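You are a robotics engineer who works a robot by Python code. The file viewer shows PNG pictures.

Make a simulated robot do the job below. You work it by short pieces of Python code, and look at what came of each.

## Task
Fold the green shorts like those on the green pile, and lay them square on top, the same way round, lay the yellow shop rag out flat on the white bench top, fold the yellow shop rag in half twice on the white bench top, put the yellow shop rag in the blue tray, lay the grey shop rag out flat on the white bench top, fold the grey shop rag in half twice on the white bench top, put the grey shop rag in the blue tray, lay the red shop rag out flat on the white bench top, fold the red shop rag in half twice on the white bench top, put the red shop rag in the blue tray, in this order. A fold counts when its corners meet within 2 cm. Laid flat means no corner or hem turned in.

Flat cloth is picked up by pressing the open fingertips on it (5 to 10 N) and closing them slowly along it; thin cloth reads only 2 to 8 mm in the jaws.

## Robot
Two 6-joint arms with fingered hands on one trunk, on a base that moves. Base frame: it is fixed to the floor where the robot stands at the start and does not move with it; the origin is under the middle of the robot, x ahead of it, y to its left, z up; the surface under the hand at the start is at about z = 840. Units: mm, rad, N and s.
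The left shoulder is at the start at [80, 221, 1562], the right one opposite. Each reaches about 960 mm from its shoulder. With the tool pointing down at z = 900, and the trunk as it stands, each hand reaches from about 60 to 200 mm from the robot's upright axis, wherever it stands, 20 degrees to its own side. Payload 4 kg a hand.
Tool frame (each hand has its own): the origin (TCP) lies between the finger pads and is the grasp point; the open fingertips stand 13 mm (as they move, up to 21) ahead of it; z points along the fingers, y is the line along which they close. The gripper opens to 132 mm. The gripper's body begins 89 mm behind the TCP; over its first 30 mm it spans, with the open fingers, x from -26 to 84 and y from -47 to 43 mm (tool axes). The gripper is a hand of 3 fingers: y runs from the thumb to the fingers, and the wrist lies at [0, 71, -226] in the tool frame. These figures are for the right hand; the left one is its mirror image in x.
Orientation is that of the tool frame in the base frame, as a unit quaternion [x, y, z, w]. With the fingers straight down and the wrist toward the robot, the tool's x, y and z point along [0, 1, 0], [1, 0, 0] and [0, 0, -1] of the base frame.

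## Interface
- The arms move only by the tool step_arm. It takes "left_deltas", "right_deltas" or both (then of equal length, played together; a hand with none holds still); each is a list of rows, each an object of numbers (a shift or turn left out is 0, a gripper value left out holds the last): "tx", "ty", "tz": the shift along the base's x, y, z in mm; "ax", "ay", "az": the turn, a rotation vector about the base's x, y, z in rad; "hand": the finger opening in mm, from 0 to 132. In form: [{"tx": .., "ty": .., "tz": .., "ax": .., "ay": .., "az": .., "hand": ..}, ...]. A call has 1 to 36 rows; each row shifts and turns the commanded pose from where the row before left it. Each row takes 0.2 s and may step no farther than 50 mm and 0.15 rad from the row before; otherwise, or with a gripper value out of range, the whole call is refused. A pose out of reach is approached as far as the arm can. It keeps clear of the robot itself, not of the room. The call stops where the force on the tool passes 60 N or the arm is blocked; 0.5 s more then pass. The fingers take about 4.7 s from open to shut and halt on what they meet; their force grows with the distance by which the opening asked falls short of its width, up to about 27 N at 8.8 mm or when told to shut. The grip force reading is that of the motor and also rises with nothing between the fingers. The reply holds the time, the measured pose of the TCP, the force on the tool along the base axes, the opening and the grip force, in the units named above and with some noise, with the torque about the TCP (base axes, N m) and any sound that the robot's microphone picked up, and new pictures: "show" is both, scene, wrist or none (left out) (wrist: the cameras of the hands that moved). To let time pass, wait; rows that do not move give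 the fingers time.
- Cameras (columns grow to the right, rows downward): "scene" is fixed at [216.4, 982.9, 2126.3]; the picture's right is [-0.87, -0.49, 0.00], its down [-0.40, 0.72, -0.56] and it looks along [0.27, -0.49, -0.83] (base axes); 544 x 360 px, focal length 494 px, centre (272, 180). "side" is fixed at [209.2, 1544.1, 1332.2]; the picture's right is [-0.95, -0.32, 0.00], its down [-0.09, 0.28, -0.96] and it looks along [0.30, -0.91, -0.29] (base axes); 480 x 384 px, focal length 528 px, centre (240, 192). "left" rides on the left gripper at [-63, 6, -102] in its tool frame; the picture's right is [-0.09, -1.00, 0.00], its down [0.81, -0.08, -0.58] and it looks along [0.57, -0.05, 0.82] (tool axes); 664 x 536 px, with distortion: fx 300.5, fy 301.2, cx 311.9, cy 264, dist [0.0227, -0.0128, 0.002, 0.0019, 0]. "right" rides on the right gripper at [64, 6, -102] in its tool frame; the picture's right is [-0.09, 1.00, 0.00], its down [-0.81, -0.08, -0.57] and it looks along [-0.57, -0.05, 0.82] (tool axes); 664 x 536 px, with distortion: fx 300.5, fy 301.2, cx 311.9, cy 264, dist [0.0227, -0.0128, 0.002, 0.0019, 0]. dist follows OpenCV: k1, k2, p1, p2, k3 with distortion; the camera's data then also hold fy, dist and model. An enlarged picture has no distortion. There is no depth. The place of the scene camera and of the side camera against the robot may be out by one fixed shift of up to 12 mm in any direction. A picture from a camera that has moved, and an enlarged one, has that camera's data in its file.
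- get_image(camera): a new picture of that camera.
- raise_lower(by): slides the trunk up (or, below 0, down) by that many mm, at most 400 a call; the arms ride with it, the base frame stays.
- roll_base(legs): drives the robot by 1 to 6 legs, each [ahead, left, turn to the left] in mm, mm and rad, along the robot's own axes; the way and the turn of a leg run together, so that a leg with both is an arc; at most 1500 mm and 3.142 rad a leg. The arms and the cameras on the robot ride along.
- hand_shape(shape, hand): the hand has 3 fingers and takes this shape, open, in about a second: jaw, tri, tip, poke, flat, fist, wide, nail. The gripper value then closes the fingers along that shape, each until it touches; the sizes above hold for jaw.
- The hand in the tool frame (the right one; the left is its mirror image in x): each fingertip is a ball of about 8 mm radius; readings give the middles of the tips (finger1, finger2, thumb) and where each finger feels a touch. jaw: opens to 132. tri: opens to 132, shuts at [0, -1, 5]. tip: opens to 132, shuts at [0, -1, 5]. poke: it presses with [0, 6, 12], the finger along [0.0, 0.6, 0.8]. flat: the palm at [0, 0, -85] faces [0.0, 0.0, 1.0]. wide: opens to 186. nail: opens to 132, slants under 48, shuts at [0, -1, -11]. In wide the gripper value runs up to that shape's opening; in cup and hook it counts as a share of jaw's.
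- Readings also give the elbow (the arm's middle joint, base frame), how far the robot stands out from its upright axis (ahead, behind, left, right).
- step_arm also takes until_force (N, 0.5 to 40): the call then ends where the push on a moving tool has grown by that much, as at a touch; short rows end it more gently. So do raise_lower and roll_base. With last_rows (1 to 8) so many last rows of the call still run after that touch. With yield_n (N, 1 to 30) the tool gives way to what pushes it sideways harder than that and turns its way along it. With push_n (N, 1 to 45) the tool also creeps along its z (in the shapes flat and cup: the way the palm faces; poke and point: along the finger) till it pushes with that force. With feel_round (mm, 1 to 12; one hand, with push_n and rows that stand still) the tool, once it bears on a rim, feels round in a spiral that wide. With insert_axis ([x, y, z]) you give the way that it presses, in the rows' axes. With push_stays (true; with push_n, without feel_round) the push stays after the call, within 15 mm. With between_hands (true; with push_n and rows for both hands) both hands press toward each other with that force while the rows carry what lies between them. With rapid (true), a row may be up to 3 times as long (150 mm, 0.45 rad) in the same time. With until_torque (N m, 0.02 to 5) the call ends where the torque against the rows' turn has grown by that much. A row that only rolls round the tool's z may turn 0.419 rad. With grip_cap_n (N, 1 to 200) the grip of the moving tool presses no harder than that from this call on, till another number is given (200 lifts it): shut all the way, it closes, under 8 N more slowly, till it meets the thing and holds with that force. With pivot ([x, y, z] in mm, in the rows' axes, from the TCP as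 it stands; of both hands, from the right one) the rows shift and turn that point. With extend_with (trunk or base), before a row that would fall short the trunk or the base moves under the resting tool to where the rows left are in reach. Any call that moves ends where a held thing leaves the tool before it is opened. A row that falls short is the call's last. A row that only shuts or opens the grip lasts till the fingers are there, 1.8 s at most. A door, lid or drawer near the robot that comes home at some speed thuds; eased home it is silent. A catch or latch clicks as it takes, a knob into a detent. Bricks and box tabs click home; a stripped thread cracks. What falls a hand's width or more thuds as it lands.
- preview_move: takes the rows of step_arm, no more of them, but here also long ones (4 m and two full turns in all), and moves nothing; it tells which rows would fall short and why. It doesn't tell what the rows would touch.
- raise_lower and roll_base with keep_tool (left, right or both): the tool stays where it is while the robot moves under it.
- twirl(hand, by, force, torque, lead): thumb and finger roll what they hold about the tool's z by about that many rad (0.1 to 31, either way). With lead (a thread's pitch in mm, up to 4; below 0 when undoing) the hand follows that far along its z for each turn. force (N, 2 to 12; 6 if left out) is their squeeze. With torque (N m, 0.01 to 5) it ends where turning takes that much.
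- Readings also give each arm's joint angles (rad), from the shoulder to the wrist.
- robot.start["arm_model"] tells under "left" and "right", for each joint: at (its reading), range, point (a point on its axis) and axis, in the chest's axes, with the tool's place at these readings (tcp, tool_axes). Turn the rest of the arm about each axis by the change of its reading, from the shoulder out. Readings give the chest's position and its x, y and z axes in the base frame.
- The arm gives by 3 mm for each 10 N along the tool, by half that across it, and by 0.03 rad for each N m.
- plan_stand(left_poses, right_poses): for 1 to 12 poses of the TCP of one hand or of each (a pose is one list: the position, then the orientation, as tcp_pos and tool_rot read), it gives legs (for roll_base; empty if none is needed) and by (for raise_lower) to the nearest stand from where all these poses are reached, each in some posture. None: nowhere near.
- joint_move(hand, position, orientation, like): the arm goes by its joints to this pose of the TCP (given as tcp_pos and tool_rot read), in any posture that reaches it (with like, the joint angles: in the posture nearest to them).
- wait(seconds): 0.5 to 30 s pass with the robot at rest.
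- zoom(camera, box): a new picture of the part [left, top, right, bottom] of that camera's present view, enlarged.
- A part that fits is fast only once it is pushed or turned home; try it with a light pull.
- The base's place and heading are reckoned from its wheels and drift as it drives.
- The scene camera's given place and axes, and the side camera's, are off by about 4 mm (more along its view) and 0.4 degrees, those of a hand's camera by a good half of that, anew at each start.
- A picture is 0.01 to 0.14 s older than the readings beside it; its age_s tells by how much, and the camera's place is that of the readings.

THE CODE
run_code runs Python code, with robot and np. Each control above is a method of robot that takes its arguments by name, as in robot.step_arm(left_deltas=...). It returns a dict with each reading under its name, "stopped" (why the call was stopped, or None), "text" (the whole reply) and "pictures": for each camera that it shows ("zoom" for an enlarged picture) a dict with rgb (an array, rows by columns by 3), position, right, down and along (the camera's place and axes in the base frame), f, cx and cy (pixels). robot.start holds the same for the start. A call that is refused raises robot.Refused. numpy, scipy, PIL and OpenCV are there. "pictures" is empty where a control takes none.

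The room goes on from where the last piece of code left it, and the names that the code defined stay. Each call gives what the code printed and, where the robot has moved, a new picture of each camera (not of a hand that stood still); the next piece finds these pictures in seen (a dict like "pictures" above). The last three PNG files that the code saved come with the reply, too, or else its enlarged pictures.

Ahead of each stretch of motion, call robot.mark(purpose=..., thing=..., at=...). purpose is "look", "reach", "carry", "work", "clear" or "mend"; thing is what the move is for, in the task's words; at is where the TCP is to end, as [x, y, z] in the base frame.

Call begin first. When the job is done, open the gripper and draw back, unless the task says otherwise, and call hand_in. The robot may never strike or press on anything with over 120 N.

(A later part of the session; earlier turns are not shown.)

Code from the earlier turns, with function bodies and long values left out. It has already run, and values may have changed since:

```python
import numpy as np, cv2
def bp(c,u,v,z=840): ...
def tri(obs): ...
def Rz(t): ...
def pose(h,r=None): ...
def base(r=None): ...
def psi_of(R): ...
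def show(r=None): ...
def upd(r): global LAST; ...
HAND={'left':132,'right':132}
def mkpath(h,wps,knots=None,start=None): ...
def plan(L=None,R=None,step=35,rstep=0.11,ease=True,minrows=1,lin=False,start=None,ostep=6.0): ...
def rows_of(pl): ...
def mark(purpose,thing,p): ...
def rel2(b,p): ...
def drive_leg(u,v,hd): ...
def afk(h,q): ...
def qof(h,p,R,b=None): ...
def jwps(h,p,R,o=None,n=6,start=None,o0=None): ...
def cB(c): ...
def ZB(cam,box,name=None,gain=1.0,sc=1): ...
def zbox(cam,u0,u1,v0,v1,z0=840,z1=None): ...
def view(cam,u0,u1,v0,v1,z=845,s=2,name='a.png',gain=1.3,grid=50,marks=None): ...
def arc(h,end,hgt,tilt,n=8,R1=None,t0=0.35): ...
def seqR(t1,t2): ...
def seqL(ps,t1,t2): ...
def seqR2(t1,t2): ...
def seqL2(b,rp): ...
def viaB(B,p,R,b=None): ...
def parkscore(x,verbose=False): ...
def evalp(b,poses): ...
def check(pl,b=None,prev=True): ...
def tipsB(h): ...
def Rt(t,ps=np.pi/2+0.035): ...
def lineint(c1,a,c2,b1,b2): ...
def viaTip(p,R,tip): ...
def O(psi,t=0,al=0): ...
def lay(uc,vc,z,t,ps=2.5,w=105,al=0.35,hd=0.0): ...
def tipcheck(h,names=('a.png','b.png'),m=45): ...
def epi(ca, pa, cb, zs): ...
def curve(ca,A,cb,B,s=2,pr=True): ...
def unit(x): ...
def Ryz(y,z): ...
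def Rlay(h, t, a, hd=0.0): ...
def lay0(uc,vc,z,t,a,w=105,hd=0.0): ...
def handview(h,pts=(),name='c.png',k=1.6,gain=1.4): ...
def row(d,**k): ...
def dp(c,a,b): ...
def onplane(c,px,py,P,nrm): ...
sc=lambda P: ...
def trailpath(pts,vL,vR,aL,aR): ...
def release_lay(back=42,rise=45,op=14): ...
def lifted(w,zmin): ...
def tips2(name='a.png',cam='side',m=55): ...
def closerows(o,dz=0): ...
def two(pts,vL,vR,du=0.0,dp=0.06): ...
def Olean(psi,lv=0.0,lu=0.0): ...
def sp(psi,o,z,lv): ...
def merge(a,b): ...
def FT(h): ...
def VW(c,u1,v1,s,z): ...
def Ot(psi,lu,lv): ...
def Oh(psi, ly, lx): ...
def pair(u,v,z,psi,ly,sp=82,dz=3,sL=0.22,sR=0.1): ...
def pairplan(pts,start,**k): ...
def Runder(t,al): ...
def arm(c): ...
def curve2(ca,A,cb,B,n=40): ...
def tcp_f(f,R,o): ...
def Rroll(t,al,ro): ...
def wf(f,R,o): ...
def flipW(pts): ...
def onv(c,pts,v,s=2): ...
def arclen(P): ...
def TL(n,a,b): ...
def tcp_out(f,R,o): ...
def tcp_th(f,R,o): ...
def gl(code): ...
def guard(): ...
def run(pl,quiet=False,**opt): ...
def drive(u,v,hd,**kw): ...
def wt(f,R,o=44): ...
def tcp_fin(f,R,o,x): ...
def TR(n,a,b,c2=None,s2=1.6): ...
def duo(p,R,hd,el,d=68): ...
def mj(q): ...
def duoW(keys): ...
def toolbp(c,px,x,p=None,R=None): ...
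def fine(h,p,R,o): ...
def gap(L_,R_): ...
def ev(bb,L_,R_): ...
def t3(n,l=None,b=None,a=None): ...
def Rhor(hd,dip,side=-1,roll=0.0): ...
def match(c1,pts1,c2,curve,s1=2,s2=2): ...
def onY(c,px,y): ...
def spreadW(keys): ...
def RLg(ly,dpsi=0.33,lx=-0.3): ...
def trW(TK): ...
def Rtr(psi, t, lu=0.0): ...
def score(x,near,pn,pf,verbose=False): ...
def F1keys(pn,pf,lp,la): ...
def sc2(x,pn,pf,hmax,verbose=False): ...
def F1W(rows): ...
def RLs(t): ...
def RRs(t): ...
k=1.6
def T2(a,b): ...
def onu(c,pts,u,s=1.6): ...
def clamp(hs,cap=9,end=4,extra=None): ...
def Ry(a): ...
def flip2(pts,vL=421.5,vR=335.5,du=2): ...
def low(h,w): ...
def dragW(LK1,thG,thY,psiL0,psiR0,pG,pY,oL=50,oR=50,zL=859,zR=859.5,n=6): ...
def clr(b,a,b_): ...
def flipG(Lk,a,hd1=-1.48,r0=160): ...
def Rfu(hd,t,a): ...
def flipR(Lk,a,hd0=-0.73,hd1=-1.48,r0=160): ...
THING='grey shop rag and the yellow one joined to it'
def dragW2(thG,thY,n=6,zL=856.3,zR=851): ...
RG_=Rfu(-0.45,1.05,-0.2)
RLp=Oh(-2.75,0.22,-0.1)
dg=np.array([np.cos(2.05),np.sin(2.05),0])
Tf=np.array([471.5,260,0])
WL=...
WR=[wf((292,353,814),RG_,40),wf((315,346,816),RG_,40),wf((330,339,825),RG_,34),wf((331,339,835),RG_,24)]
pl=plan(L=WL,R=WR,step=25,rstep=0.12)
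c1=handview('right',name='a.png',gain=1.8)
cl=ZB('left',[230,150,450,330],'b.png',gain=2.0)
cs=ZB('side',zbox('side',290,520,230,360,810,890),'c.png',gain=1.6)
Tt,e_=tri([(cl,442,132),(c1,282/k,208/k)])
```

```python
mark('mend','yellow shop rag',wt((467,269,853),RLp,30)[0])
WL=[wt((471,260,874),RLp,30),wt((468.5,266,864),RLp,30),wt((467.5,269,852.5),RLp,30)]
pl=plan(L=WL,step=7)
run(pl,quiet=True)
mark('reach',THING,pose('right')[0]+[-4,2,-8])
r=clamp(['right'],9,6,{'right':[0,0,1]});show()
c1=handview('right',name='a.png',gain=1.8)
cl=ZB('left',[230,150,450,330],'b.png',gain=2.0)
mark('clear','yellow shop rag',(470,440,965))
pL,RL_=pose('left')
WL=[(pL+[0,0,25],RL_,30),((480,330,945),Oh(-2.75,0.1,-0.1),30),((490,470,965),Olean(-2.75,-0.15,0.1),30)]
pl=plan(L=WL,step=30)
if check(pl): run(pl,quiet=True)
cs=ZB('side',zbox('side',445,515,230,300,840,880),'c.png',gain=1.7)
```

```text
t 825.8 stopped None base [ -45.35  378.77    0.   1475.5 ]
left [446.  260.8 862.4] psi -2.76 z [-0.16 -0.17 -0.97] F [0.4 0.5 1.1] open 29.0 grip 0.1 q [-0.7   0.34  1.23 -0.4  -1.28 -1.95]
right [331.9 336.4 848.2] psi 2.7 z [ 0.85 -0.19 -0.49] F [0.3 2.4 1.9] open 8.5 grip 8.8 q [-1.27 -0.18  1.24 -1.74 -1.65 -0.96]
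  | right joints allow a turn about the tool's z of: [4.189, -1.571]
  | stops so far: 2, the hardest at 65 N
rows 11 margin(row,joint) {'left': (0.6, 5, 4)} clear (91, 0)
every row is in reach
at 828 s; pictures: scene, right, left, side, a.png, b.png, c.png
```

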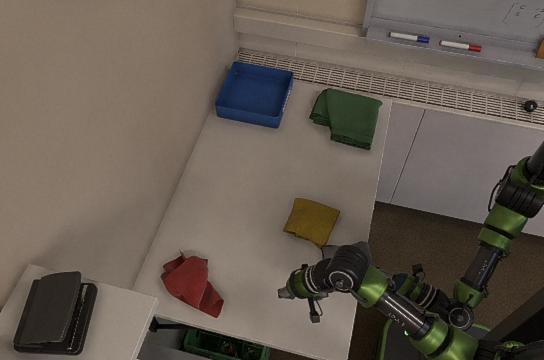

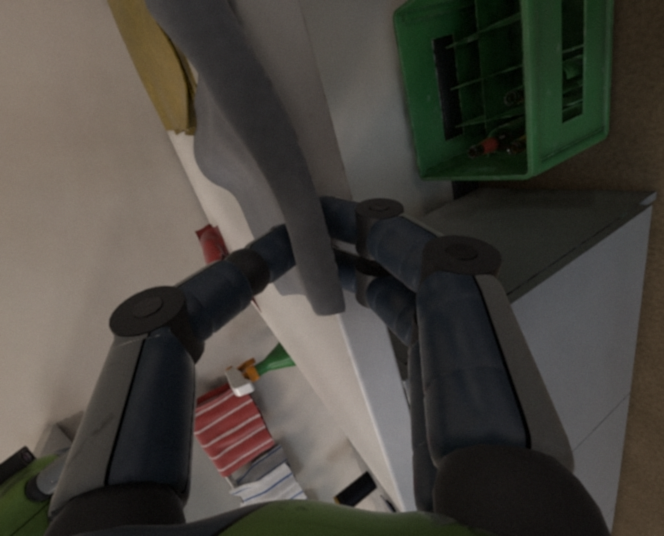

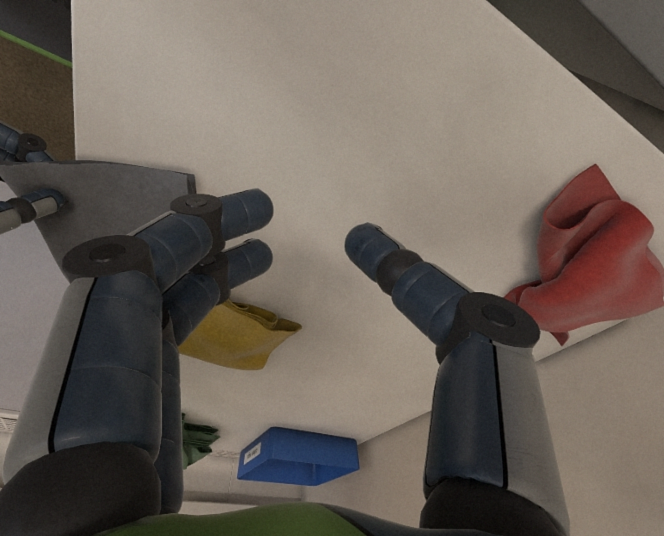

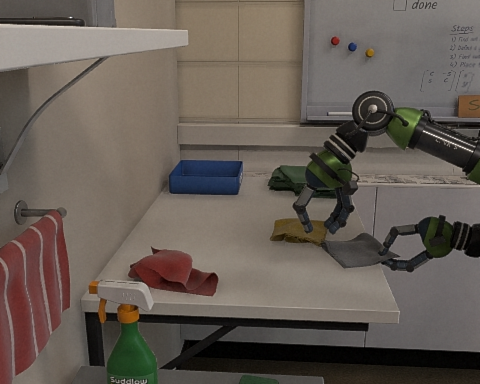

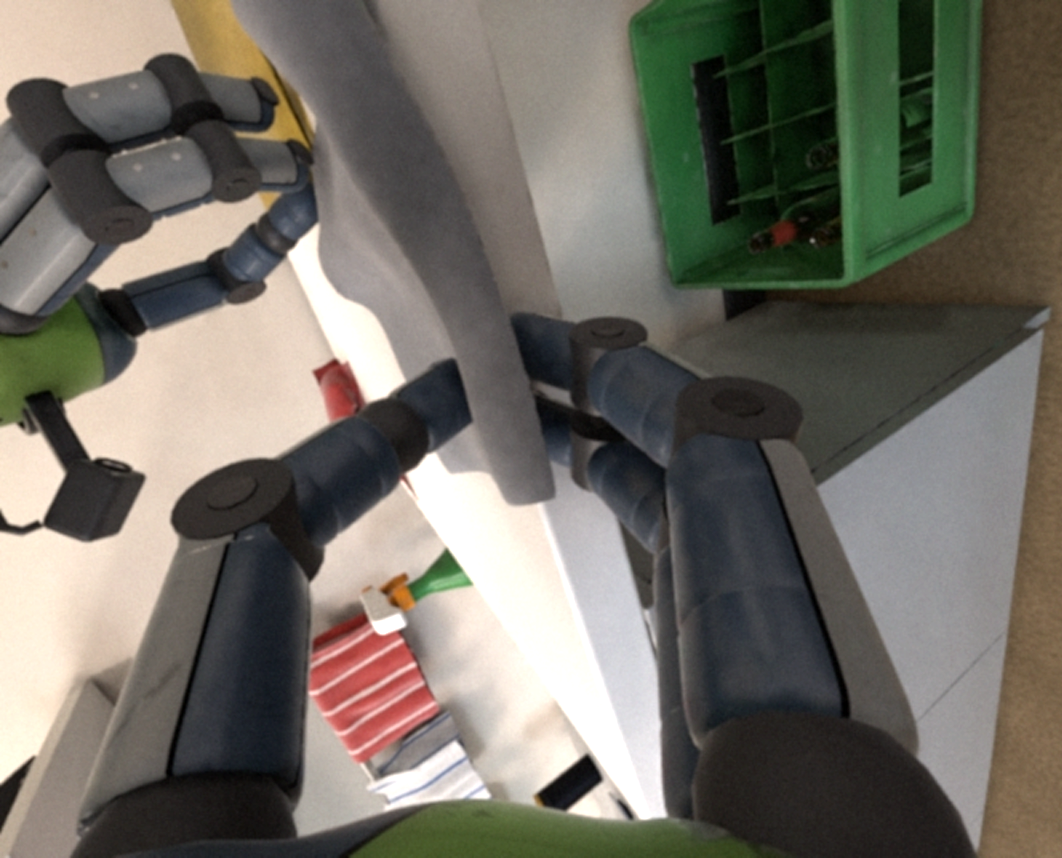

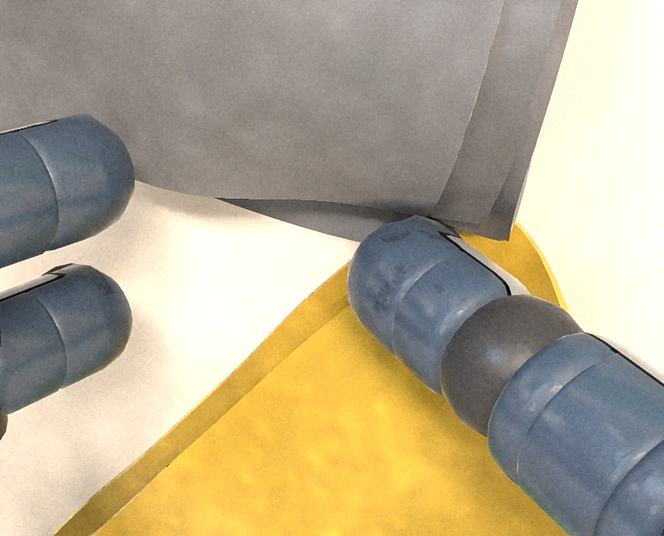

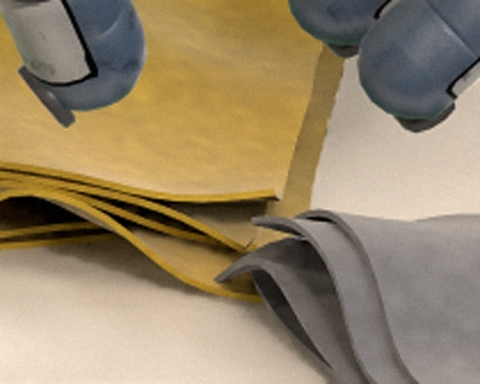

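```python
LKc=np.array([477,275.])
def fw(th,t,hd,r,o=0,a=-0.2):
    d=np.array([np.cos(hd),np.sin(hd)]);p=LKc-d*r*np.cos(th);R_=Rfu(hd-0.045*(1-min(th,1.5)/1.5),t,a)
    return (np.array([p[0],p[1],846+r*np.sin(th)])-R_[:,2]*4.5,R_,o)
W1=[fw(0.35,0.85,-0.41,153),fw(0.8,0.55,-0.45,153),fw(1.25,0.25,-0.6,155),fw(1.6,0.0,-0.85,158),fw(1.95,-0.2,-1.0,160)]
W2=[fw(2.35,-0.42,-1.0,160),fw(2.7,-0.62,-1.0,158),fw(2.95,-0.75,-1.0,156)]
b=base();Lp=(*pose('left'),30)
print([ev(b,Lp,w).split()[1] for w in W1+W2],[gap(Lp,w)[0] for w in W1])
mark('carry','grey shop rag',W2[-1][0])
pl=plan(R=W1,step=22,rstep=0.1)
if check(pl): run(pl)
cs=ZB('side',zbox('side',380,600,180,340,840,1020),'a.png',gain=1.5)
cs2=ZB('side',zbox('side',440,520,230,300,840,890),'b.png',gain=1.7)
c1=handview('right',name='c.png',gain=1.7)
```

```text
['R0.57/4', 'R0.56/2', 'R0.50/2', 'R0.43/4', 'R0.37/4', 'R0.43/4', 'R0.54/4', 'R0.40/4'] [np.float64(150.7), np.float64(121.6), np.float64(77.0), np.float64(97.3), np.float64(174.5)]
rows 17 margin(row,joint) {'right': (0.37, 17, 4)} clear (62, 11)
every row is in reach
t 832.3 stopped None base [ -44.08  379.27    0.   1475.5 ]
left [490.2 469.8 964.3] psi -2.75 z [ 0.09 -0.14 -0.99] F [-0.  -0.4 -0.3] open 28.5 grip 0.0 q [-0.33  0.05  1.88 -0.36 -1.27 -2.38]
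right [509.  223.8 998.8] psi 2.14 z [ 0.06  0.27 -0.96] F [-0.7 -0.3 -0.1] open 7.8 grip 9.1 q [-0.14  0.18  1.85 -0.39 -1.65 -2.01]
  | right joints allow a turn about the tool's z of: [0.524, -0.873]
  | stops so far: 2, the hardest at 65 N
at 833 s; pictures: scene, right, side, a.png, b.png, c.png
```

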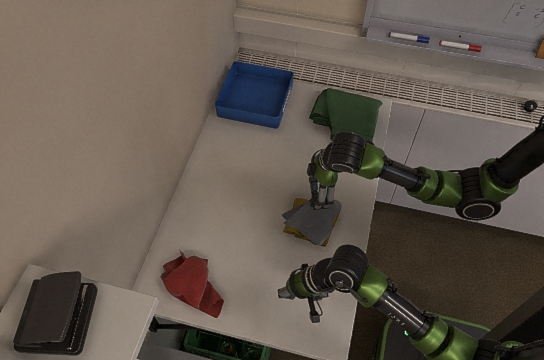

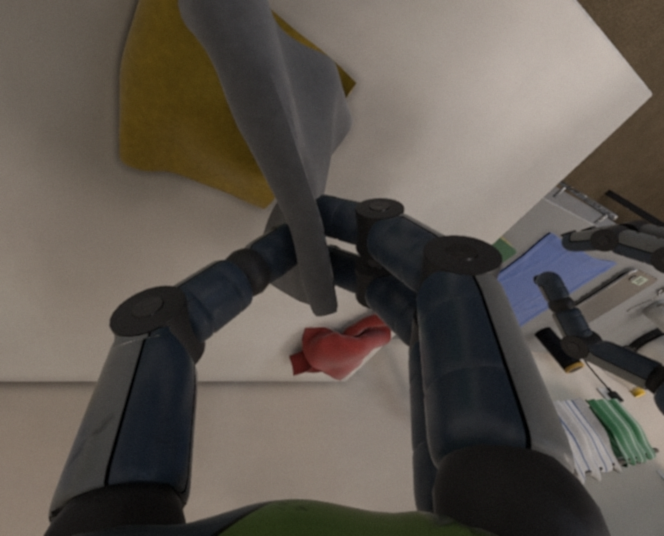

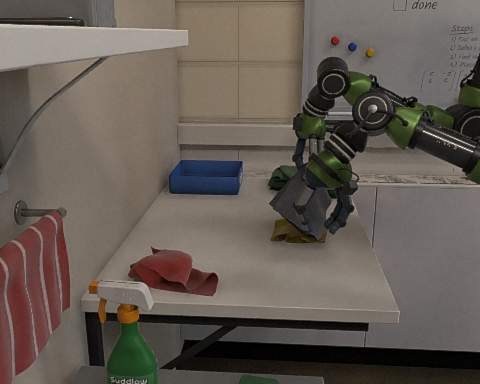

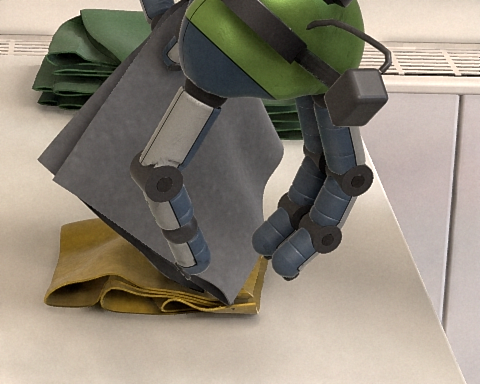

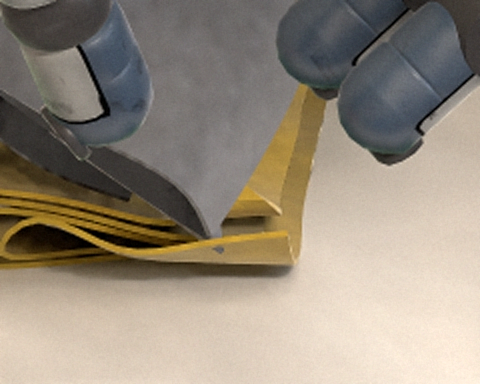

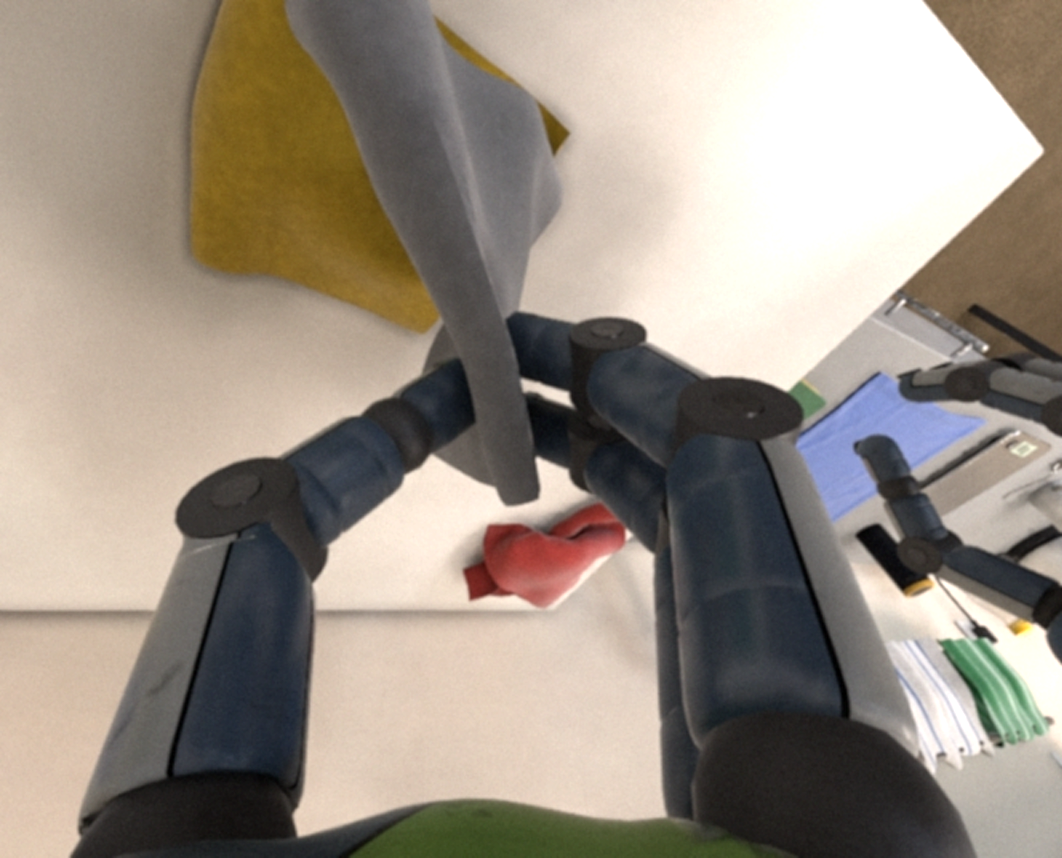

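```python
print(bp(arm(cs2),128,200,858),bp(arm(cs2),218,248,852))
W1=[fw(1.72,-0.1,-1.0,164),fw(1.48,0.05,-1.0,162)]
mark('mend','grey shop rag',W1[-1][0])
pl=plan(R=W1,step=14,rstep=0.1)
if check(pl): run(pl)
cs=ZB('side',zbox('side',380,600,180,340,840,1020),'a.png',gain=1.5)
cs2=ZB('side',zbox('side',440,520,230,300,840,890),'b.png',gain=1.7)
c5=ZB('scene',zbox('scene',400,580,200,330,840,950),'c.png',gain=1.9)
```

```text
[495.9 259.4 858. ] [478.4 268.7 852. ]
rows 8 margin(row,joint) {'right': (0.31, 8, 4)} clear (48, 8)
every row is in reach
t 835.0 stopped None base [ -44.51  379.59    0.   1475.5 ]
left [490.3 470.  964.3] psi -2.75 z [ 0.09 -0.14 -0.99] F [-0.1  0.2 -0.3] open 28.5 grip 0.0 q [-0.33  0.05  1.87 -0.36 -1.27 -2.38]
right [ 467.4  287.6 1011.9] psi 2.14 z [ 0.19  0.07 -0.98] F [-0.7  0.3 -0.2] open 7.8 grip 8.5 q [-0.46  0.09  1.96 -0.72 -1.71 -1.84]
  | right joints allow a turn about the tool's z of: [0.349, -1.047]
  | stops so far: 2, the hardest at 65 N
at 835 s; pictures: scene, right, side, a.png, b.png, c.png
```

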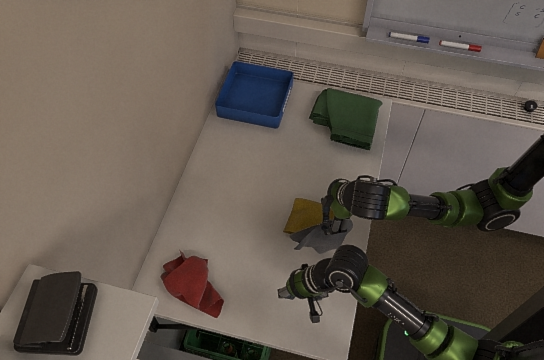

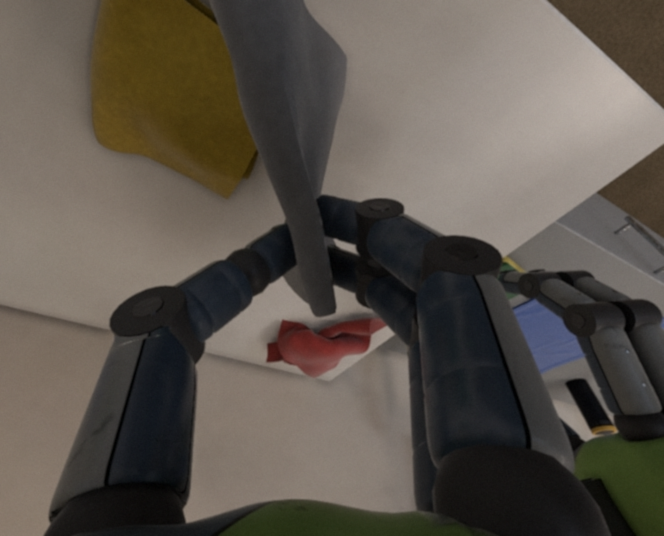

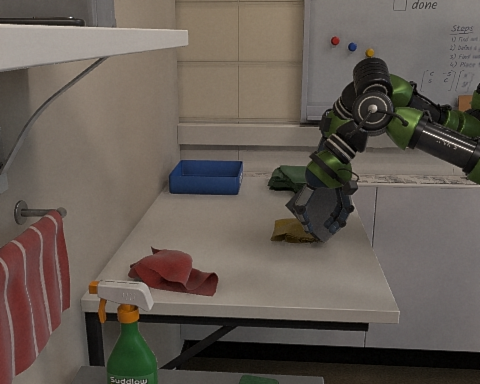

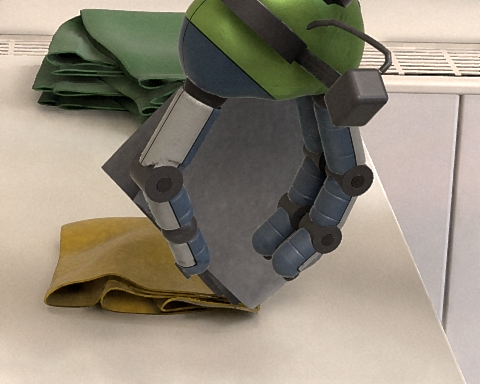

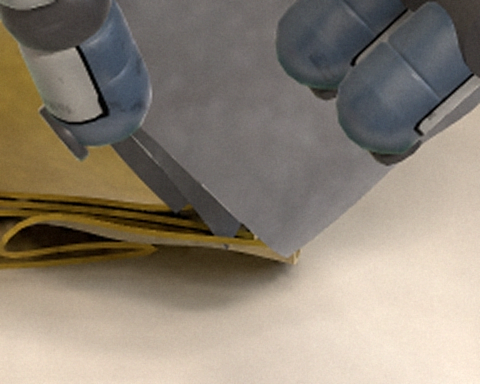

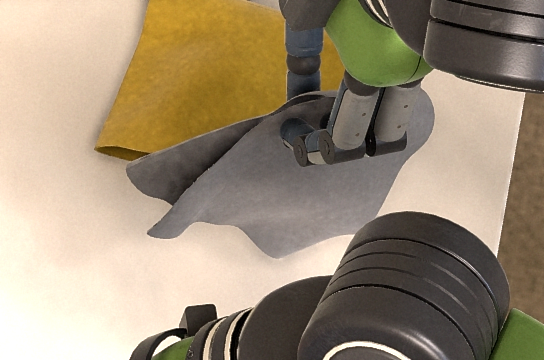

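```python
W2=[fw(1.6,0.0,-1.0,155),fw(1.95,-0.2,-1.0,148),fw(2.35,-0.42,-1.0,148),fw(2.7,-0.62,-1.0,150),fw(2.92,-0.72,-1.0,153)]
mark('carry','grey shop rag',W2[-1][0])
pl=plan(R=W2,step=16,rstep=0.1)
if check(pl): run(pl)
cs=ZB('side',zbox('side',420,620,120,300,840,920),'a.png',gain=1.5)
cs2=ZB('side',zbox('side',440,520,230,300,840,890),'b.png',gain=1.7)
c5=ZB('scene',zbox('scene',420,620,110,300,840,880),'c.png',gain=1.9)
```

```text
rows 16 margin(row,joint) {'right': (0.31, 0, 4)} clear (48, 0)
every row is in reach
t 838.9 stopped None base [ -43.62  378.64    0.   1475.5 ]
left [490.1 469.4 964.4] psi -2.75 z [ 0.09 -0.14 -0.99] F [-0.5  0.  -0.6] open 28.5 grip 0.0 q [-0.33  0.05  1.88 -0.36 -1.27 -2.38]
right [558.4 145.7 883.5] psi 2.14 z [-0.18  0.65 -0.74] F [-0.8 -0.8  0.2] open 7.8 grip 8.9 q [ 0.21  0.49  1.    0.12 -1.39 -2.24]
  | right joints allow a turn about the tool's z of: [0.873, -0.698]
  | stops so far: 2, the hardest at 65 N
at 839 s; pictures: scene, right, side, a.png, b.png, c.png
```

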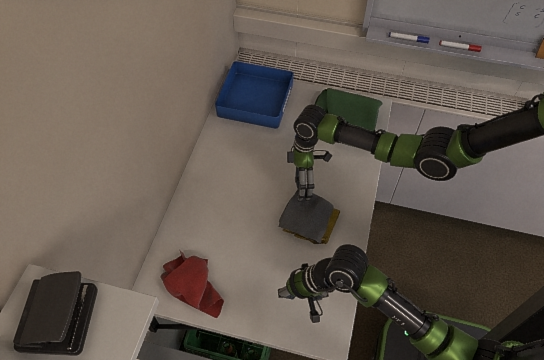

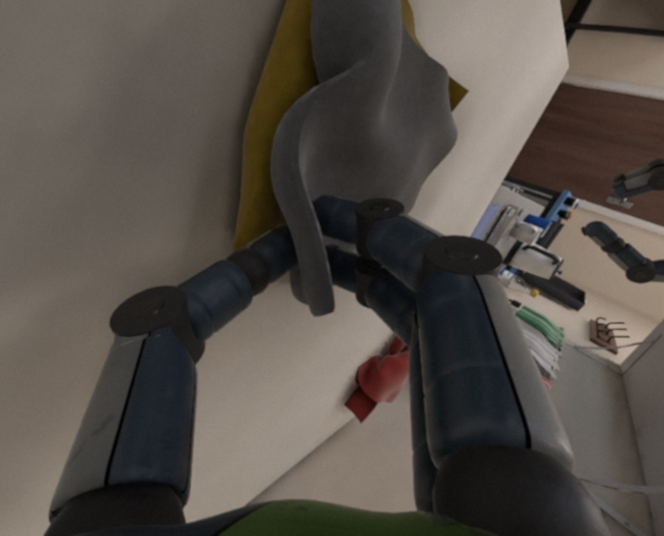

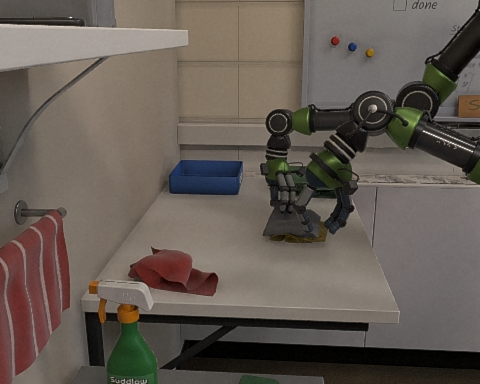

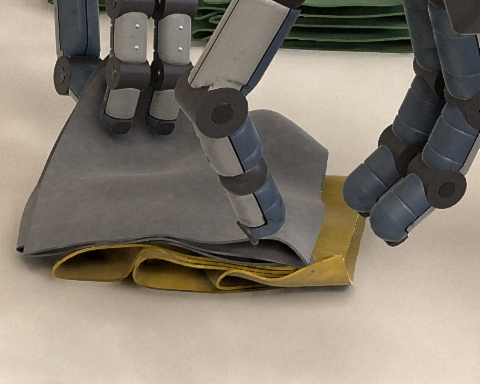

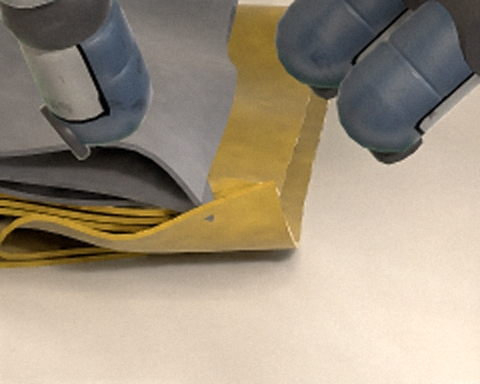

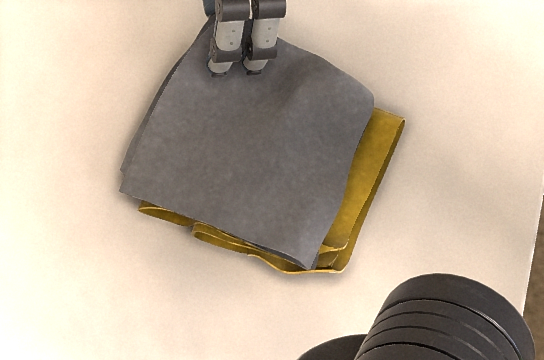

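```python
pR,RR_=pose('right');d=np.array([np.cos(-1.0),np.sin(-1.0),0])
mark('clear','grey shop rag',pR+d*50+[0,0,40])
r=upd(robot.step_arm(right_deltas=[row(-d*2+[0,0,1],hand=18)]));HAND['right']=18
WR=[(pR+d*22+[0,0,2],RR_,24),(pR+d*45+[0,0,14],RR_,28),((570,80,935),Olean(2.3,0.4,0.1),32),((440,70,950),Olean(2.7,0.2,0.45),36)]
WL=[((495,450,964),Olean(-2.8,-0.15,0.1),30),((500,420,960),Olean(-2.85,-0.15,0.1),32),((515,340,945),Olean(-3.0,-0.12,0.05),36),((525,260,925),Olean(-3.15,-0.1,0.0),40)]
pl=plan(L=WL,R=WR,step=25,rstep=0.12)
if check(pl): run(pl)
cl=handview('left',name='a.png',gain=1.8)
cs2=ZB('side',zbox('side',440,540,230,300,840,890),'b.png',gain=1.7)
cl2=ZB('left',[150,90,330,240],'c.png',gain=2.2)
```

```text
rows 14 margin(row,joint) {'left': (0.6, 13, 5), 'right': (-0.03, 14, 5)} clear (157, 13)
every row is in reach
t 843.6 stopped None base [ -44.6   378.06    0.   1475.5 ]
left [525.4 259.4 924.4] psi 3.14 z [ 0.01 -0.1  -0.99] F [-0.7 -0.2  0.1] open 39.8 grip 0.2 q [-0.65  0.4   1.3  -0.38 -1.08 -2.39]
right [440.5  71.8 950.3] psi 2.63 z [ 0.43  0.19 -0.88] F [0.3 0.7 0.5] open 35.9 grip 0.1 q [ 0.37 -0.3   2.05  0.26 -0.69 -3.01]
  | left joints allow a turn about the tool's z of: [0.349, -2.094]
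  | right joints allow a turn about the tool's z of: [2.094, 0.0]
  | stops so far: 2, the hardest at 65 N
at 844 s; pictures: scene, right, left, side, a.png, b.png, c.png
```

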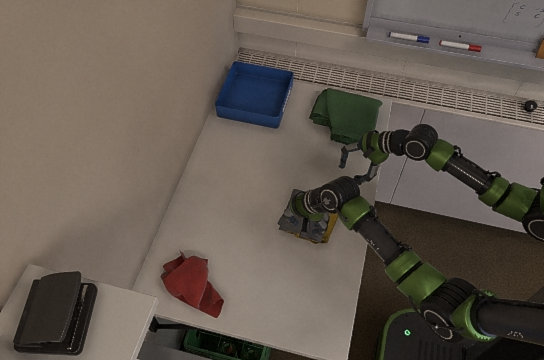

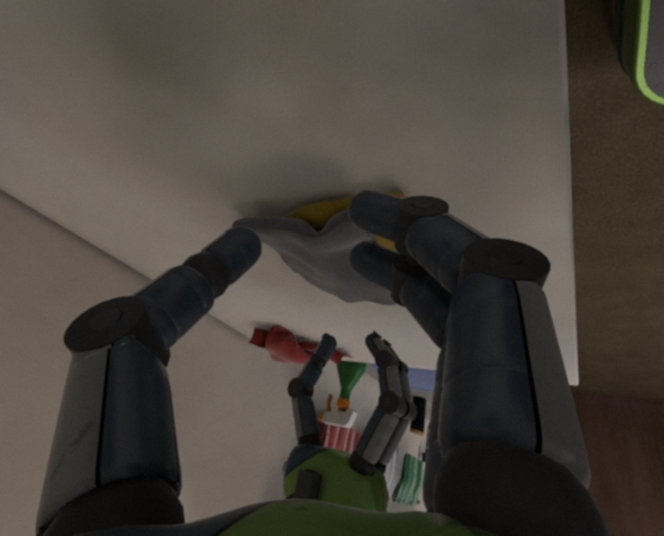

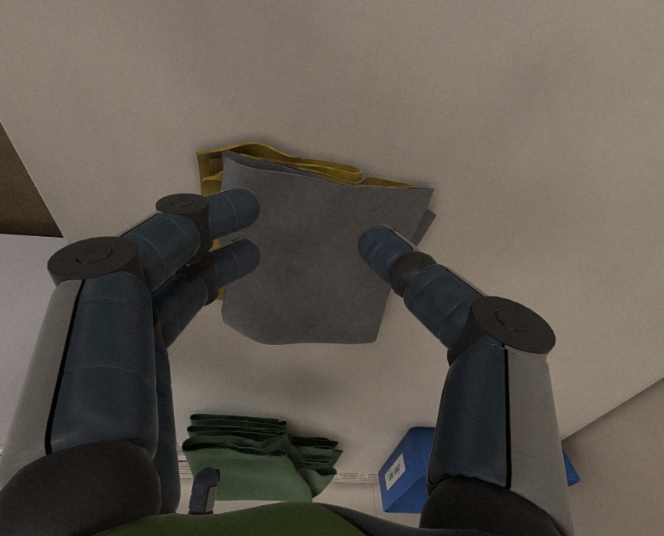

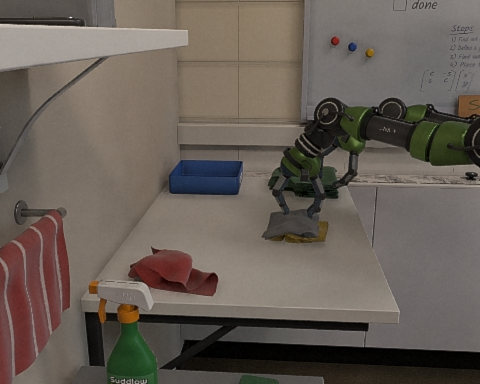

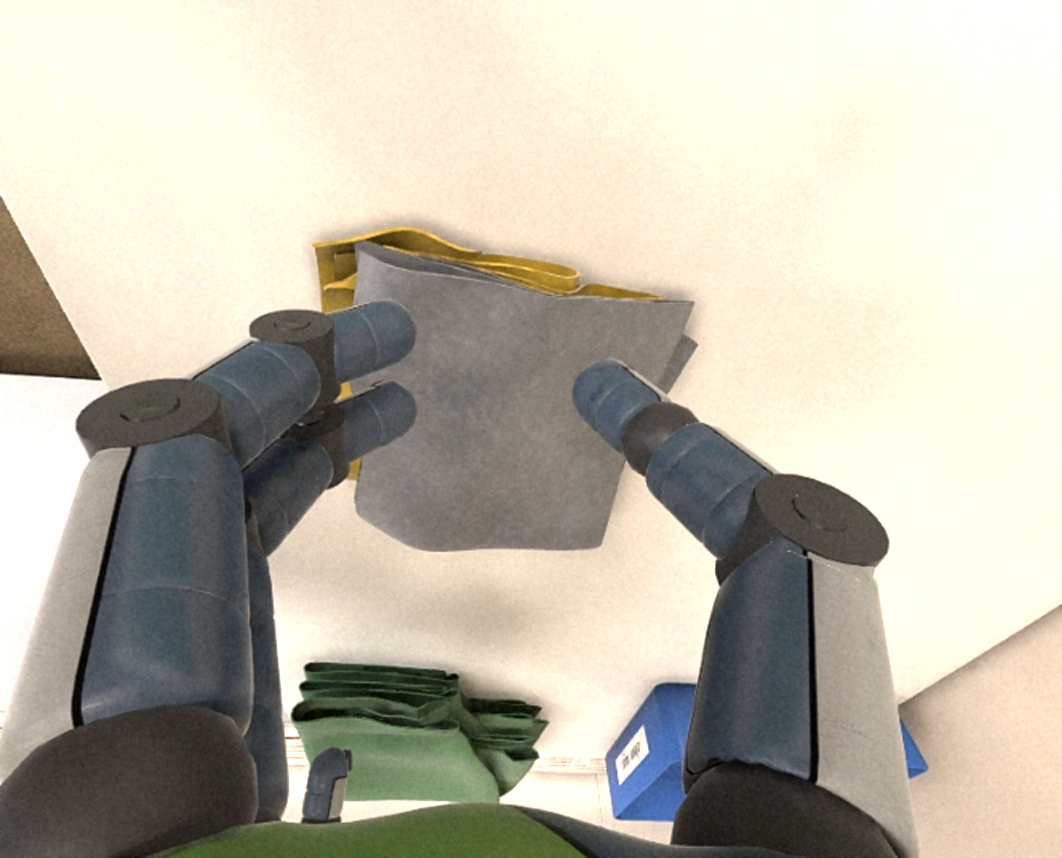

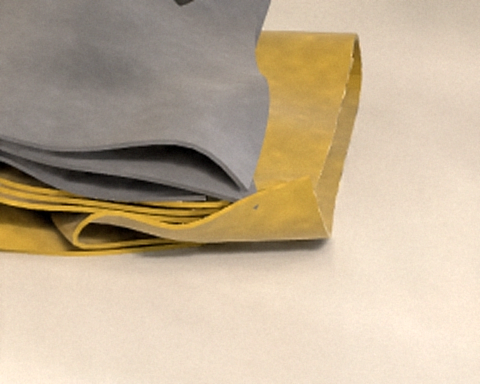

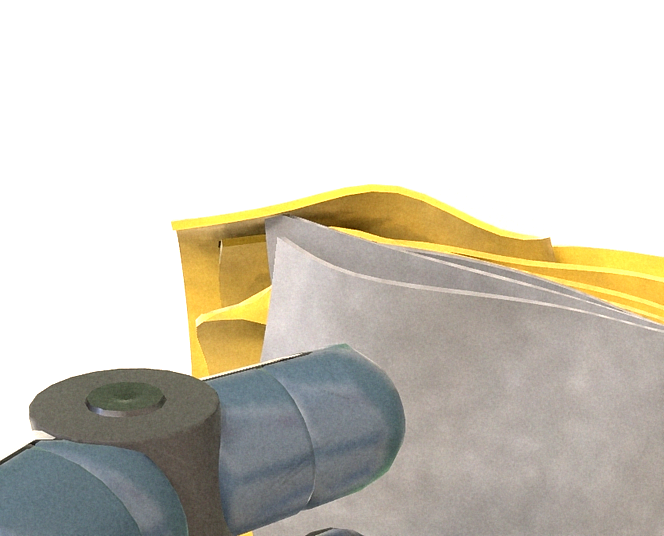

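```python
cl2=ZB('left',[190,135,290,195],'a.png',gain=2.0)
cs2=ZB('side',zbox('side',460,510,255,280,845,868),'b.png',gain=1.8,sc=2)
c5=ZB('scene',zbox('scene',450,520,235,290,840,870),'c.png',gain=1.9)
```

```text
at 844 s; pictures: a.png, b.png, c.png
```

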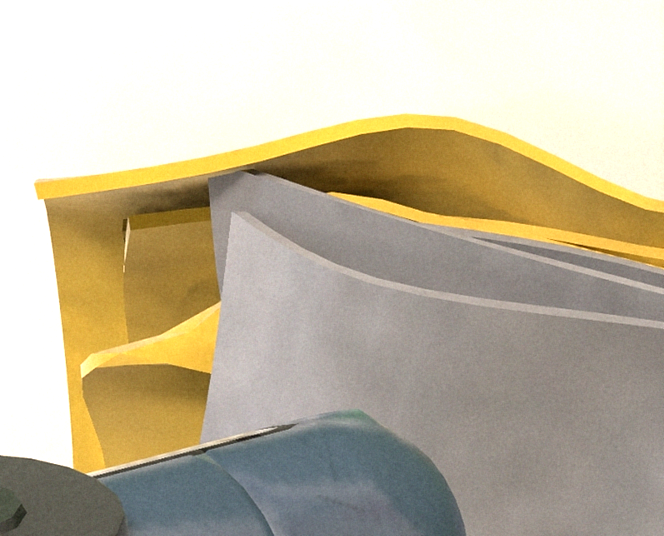

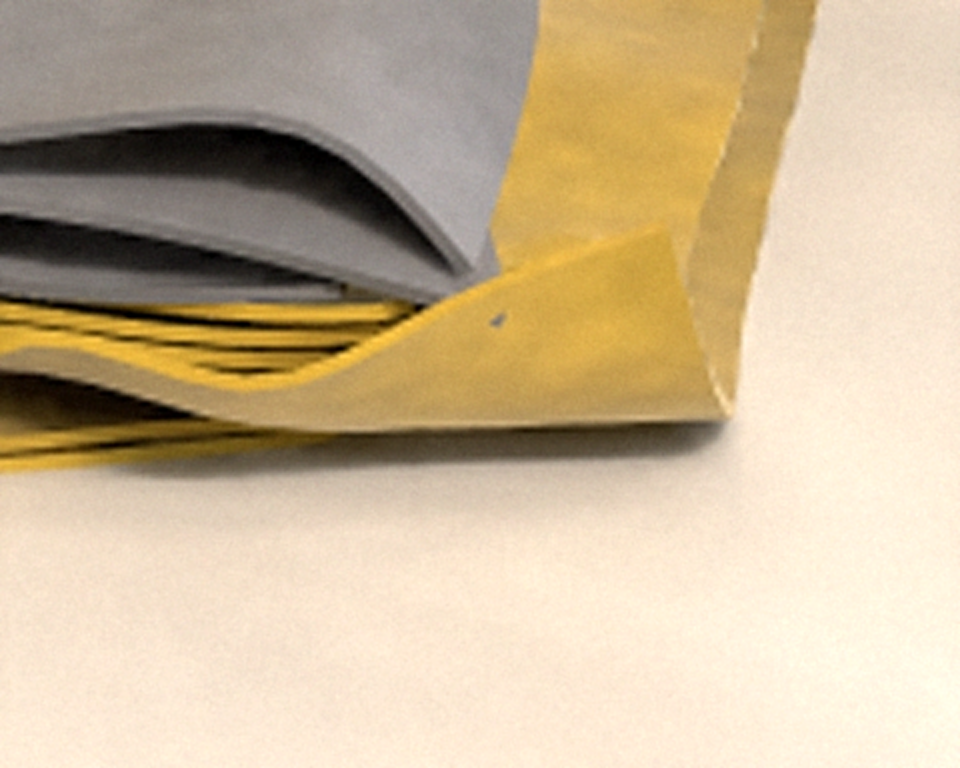

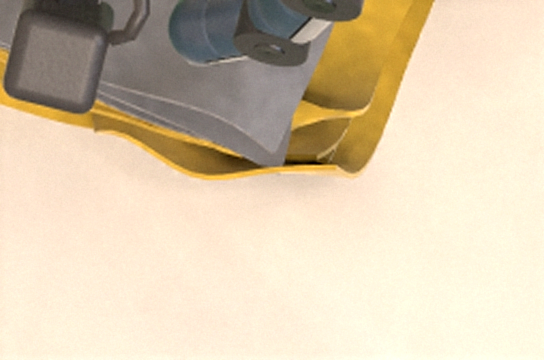

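```python
b=base()
RLd=Olean(-3.2,-0.08,0.0)
Cc=np.array([506,237.5]);Cn=np.array([334,215.]);pS=np.array([548,182.])
def dragS(z,th=1.0,n=6):
    A_=[]
    pn=Cn+Rz(th)[:2,:2]@(pS-Cc)
    for s in np.linspace(0,1,n+1)[1:]:
        g=pS+(pn-pS)*s;A_.append(((g[0],g[1],z),Olean(-3.2+th*s,-0.08+0.03*s,0.0),30))
    return A_
RG2=Rfu(0.1,1.05,0.0)
pre=wf((250,200,812),RG2,46)
print([ev(b,w,pre) for w in [((548,182,865),RLd)]+dragS(865)[1::2]],clr(b,dragS(865)[-1],pre),ev(b,dragS(865)[-1],wf((334,215,830),RG2,30)))
WL=[((538,215,905),RLd,34),((548,184,885),RLd,30),((548,182,876),RLd,30)]
WR=[((370,95,945),Olean(2.6,0.2,0.6),40),((300,135,915),Olean(2.9,0.15,0.85),44),((262,170,870),Rfu(0.1,1.0,0.0),46)]
mark('reach','stacked grey and yellow shop rags',WL[-1][0])
pl=plan(L=WL,R=WR,step=25,rstep=0.12)
if check(pl):
    run(pl,quiet=True)
    r=upd(robot.step_arm(left_deltas=[row([0,0,-2.5])]*7,until_force=4.5));show()
cs=ZB('side',zbox('side',420,620,120,300,840,920),'a.png',gain=1.5)
cl=handview('left',name='b.png',gain=1.8)
```

```text
['L0.10/2 R0.37/0', 'L0.32/2 R0.37/0', 'L0.48/4 R0.37/0', 'L0.35/4 R0.37/0'] 99 L0.35/4 R0.14/3
rows 12 margin(row,joint) {'left': (0.16, 12, 2), 'right': (-0.44, 7, 1)} clear (148, 3)
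right hand would fall short: row 2, 3, 4, 5, 6, 7, 8, 9, 10, 11, 12 (row 2: joint 6 at its end (1 is at the shoulder); short by 18.0 mm and 0.035 rad; another posture of the arm reaches the last pose; with extend_with the robot looks for a place from which the rows are in reach)
at 844 s; pictures: scene, side, a.png, b.png
```

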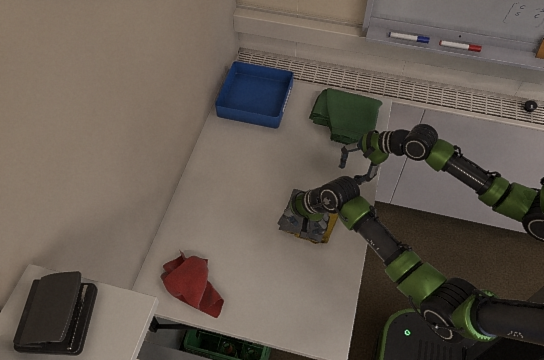

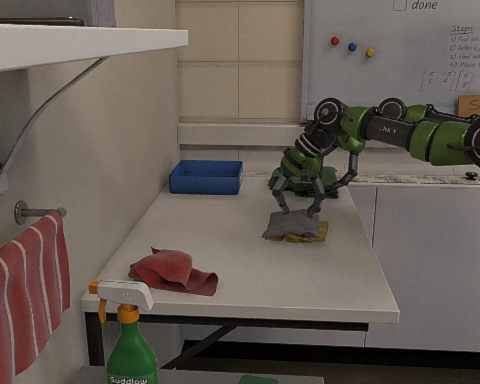

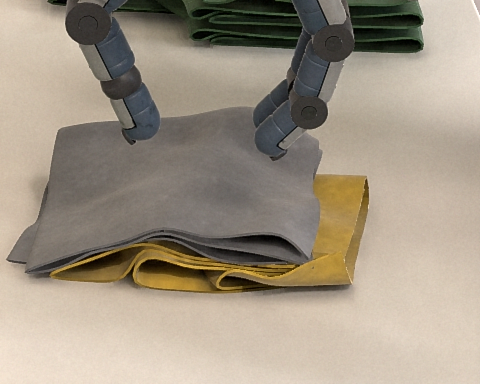

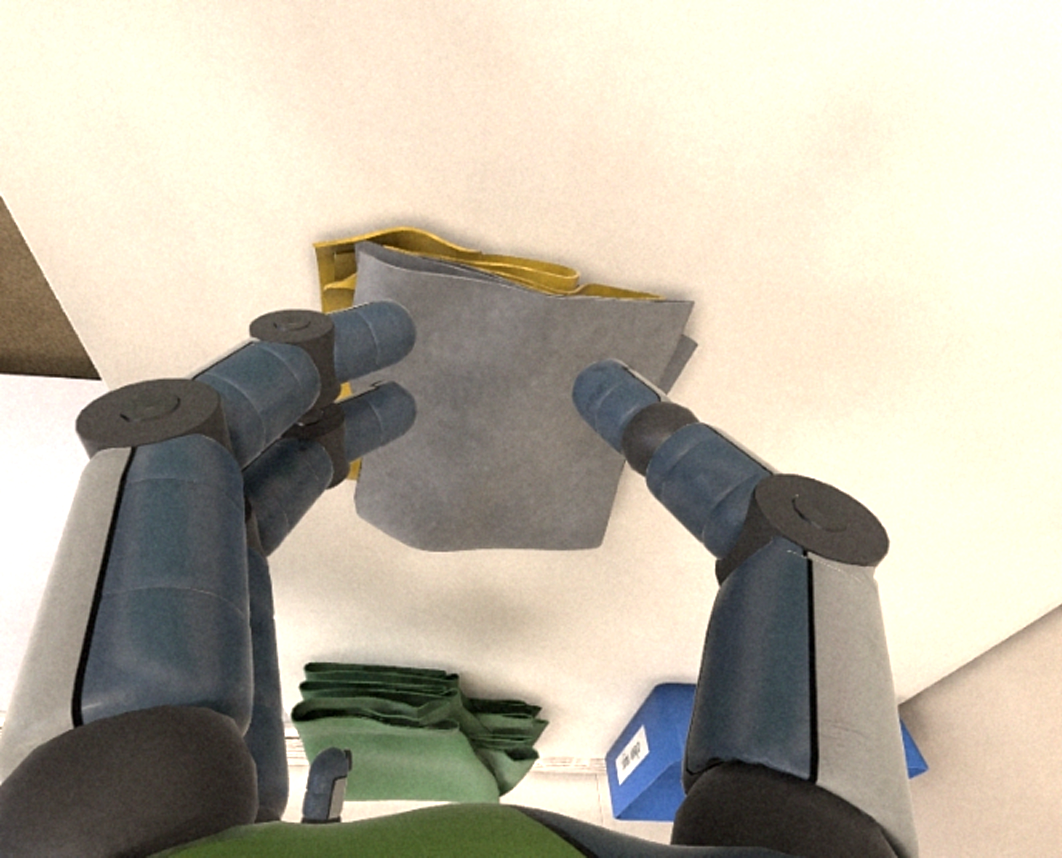

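```python
bb=np.array([-44,270,0,1475.5])
print(ev(bb,pose('left'),pose('right')),[ev(bb,w,pre) for w in [((548,182,865),RLd)]+dragS(865)[1::2]],ev(bb,dragS(865)[-1],wf((334,215,830),RG2,30)))
WR=[((380,120,945),Olean(2.6,0.15,0.6),40),((310,160,915),Olean(2.85,0.12,0.85),44),((262,185,870),Rfu(0.1,1.0,0.0),46)]
pl=plan(L=WL,R=WR,step=25,rstep=0.12)
check(pl,bb,prev=False)
mark('reach','stacked grey and yellow shop rags',WL[-1][0])
drive(-44,270,0,keep_tool='both')
pl=plan(L=WL,R=WR,step=25,rstep=0.12)
if check(pl):
    run(pl,quiet=True)
    r=upd(robot.step_arm(left_deltas=[row([0,0,-2.5])]*7,until_force=4.5));show()
cs=ZB('side',zbox('side',420,620,120,300,840,920),'a.png',gain=1.5)
cl=handview('left',name='b.png',gain=1.8)
```

```text
L0.39/5 R0.40/2 ['L0.54/5 R0.31/0', 'L0.89/4 R0.31/0', 'L0.62/4 R0.31/0', 'L0.35/4 R0.31/0'] L0.35/4 R0.76/1
rows 13 margin(row,joint) {'left': (0.39, 0, 5), 'right': (0.34, 13, 0)} clear (124, 5)
t 844.1 stopped None base [ -44.77  378.21    0.   1475.5 ]
left [525.1 259.6 924.5] psi 3.14 z [ 0.01 -0.1  -0.99] F [-0.8 -0.3  0.4] open 39.8 grip 0.0 q [-0.65  0.4   1.3  -0.38 -1.08 -2.39]
right [440.2  71.8 950.3] psi 2.63 z [ 0.43  0.19 -0.88] F [-0.3  0.5  0.6] open 35.9 grip 0.0 q [ 0.37 -0.3   2.05  0.26 -0.7  -3.01]
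  | stops so far: 2, the hardest at 65 N
  | cut short: leg 1
rows 13 margin(row,joint) {'left': (0.16, 12, 2), 'right': (0.01, 0, 5)} clear (124, 4)
right hand would fall short: row 3, 4, 5, 6, 7, 8, 9, 10, 11, 12, 13 (row 3: the arm would meet the robot's body; short by 22.0 mm and 0.052 rad; another posture of the arm reaches the last pose; with extend_with the robot looks for a place from which the rows are in reach)
at 844 s; pictures: scene, side, a.png, b.png
```

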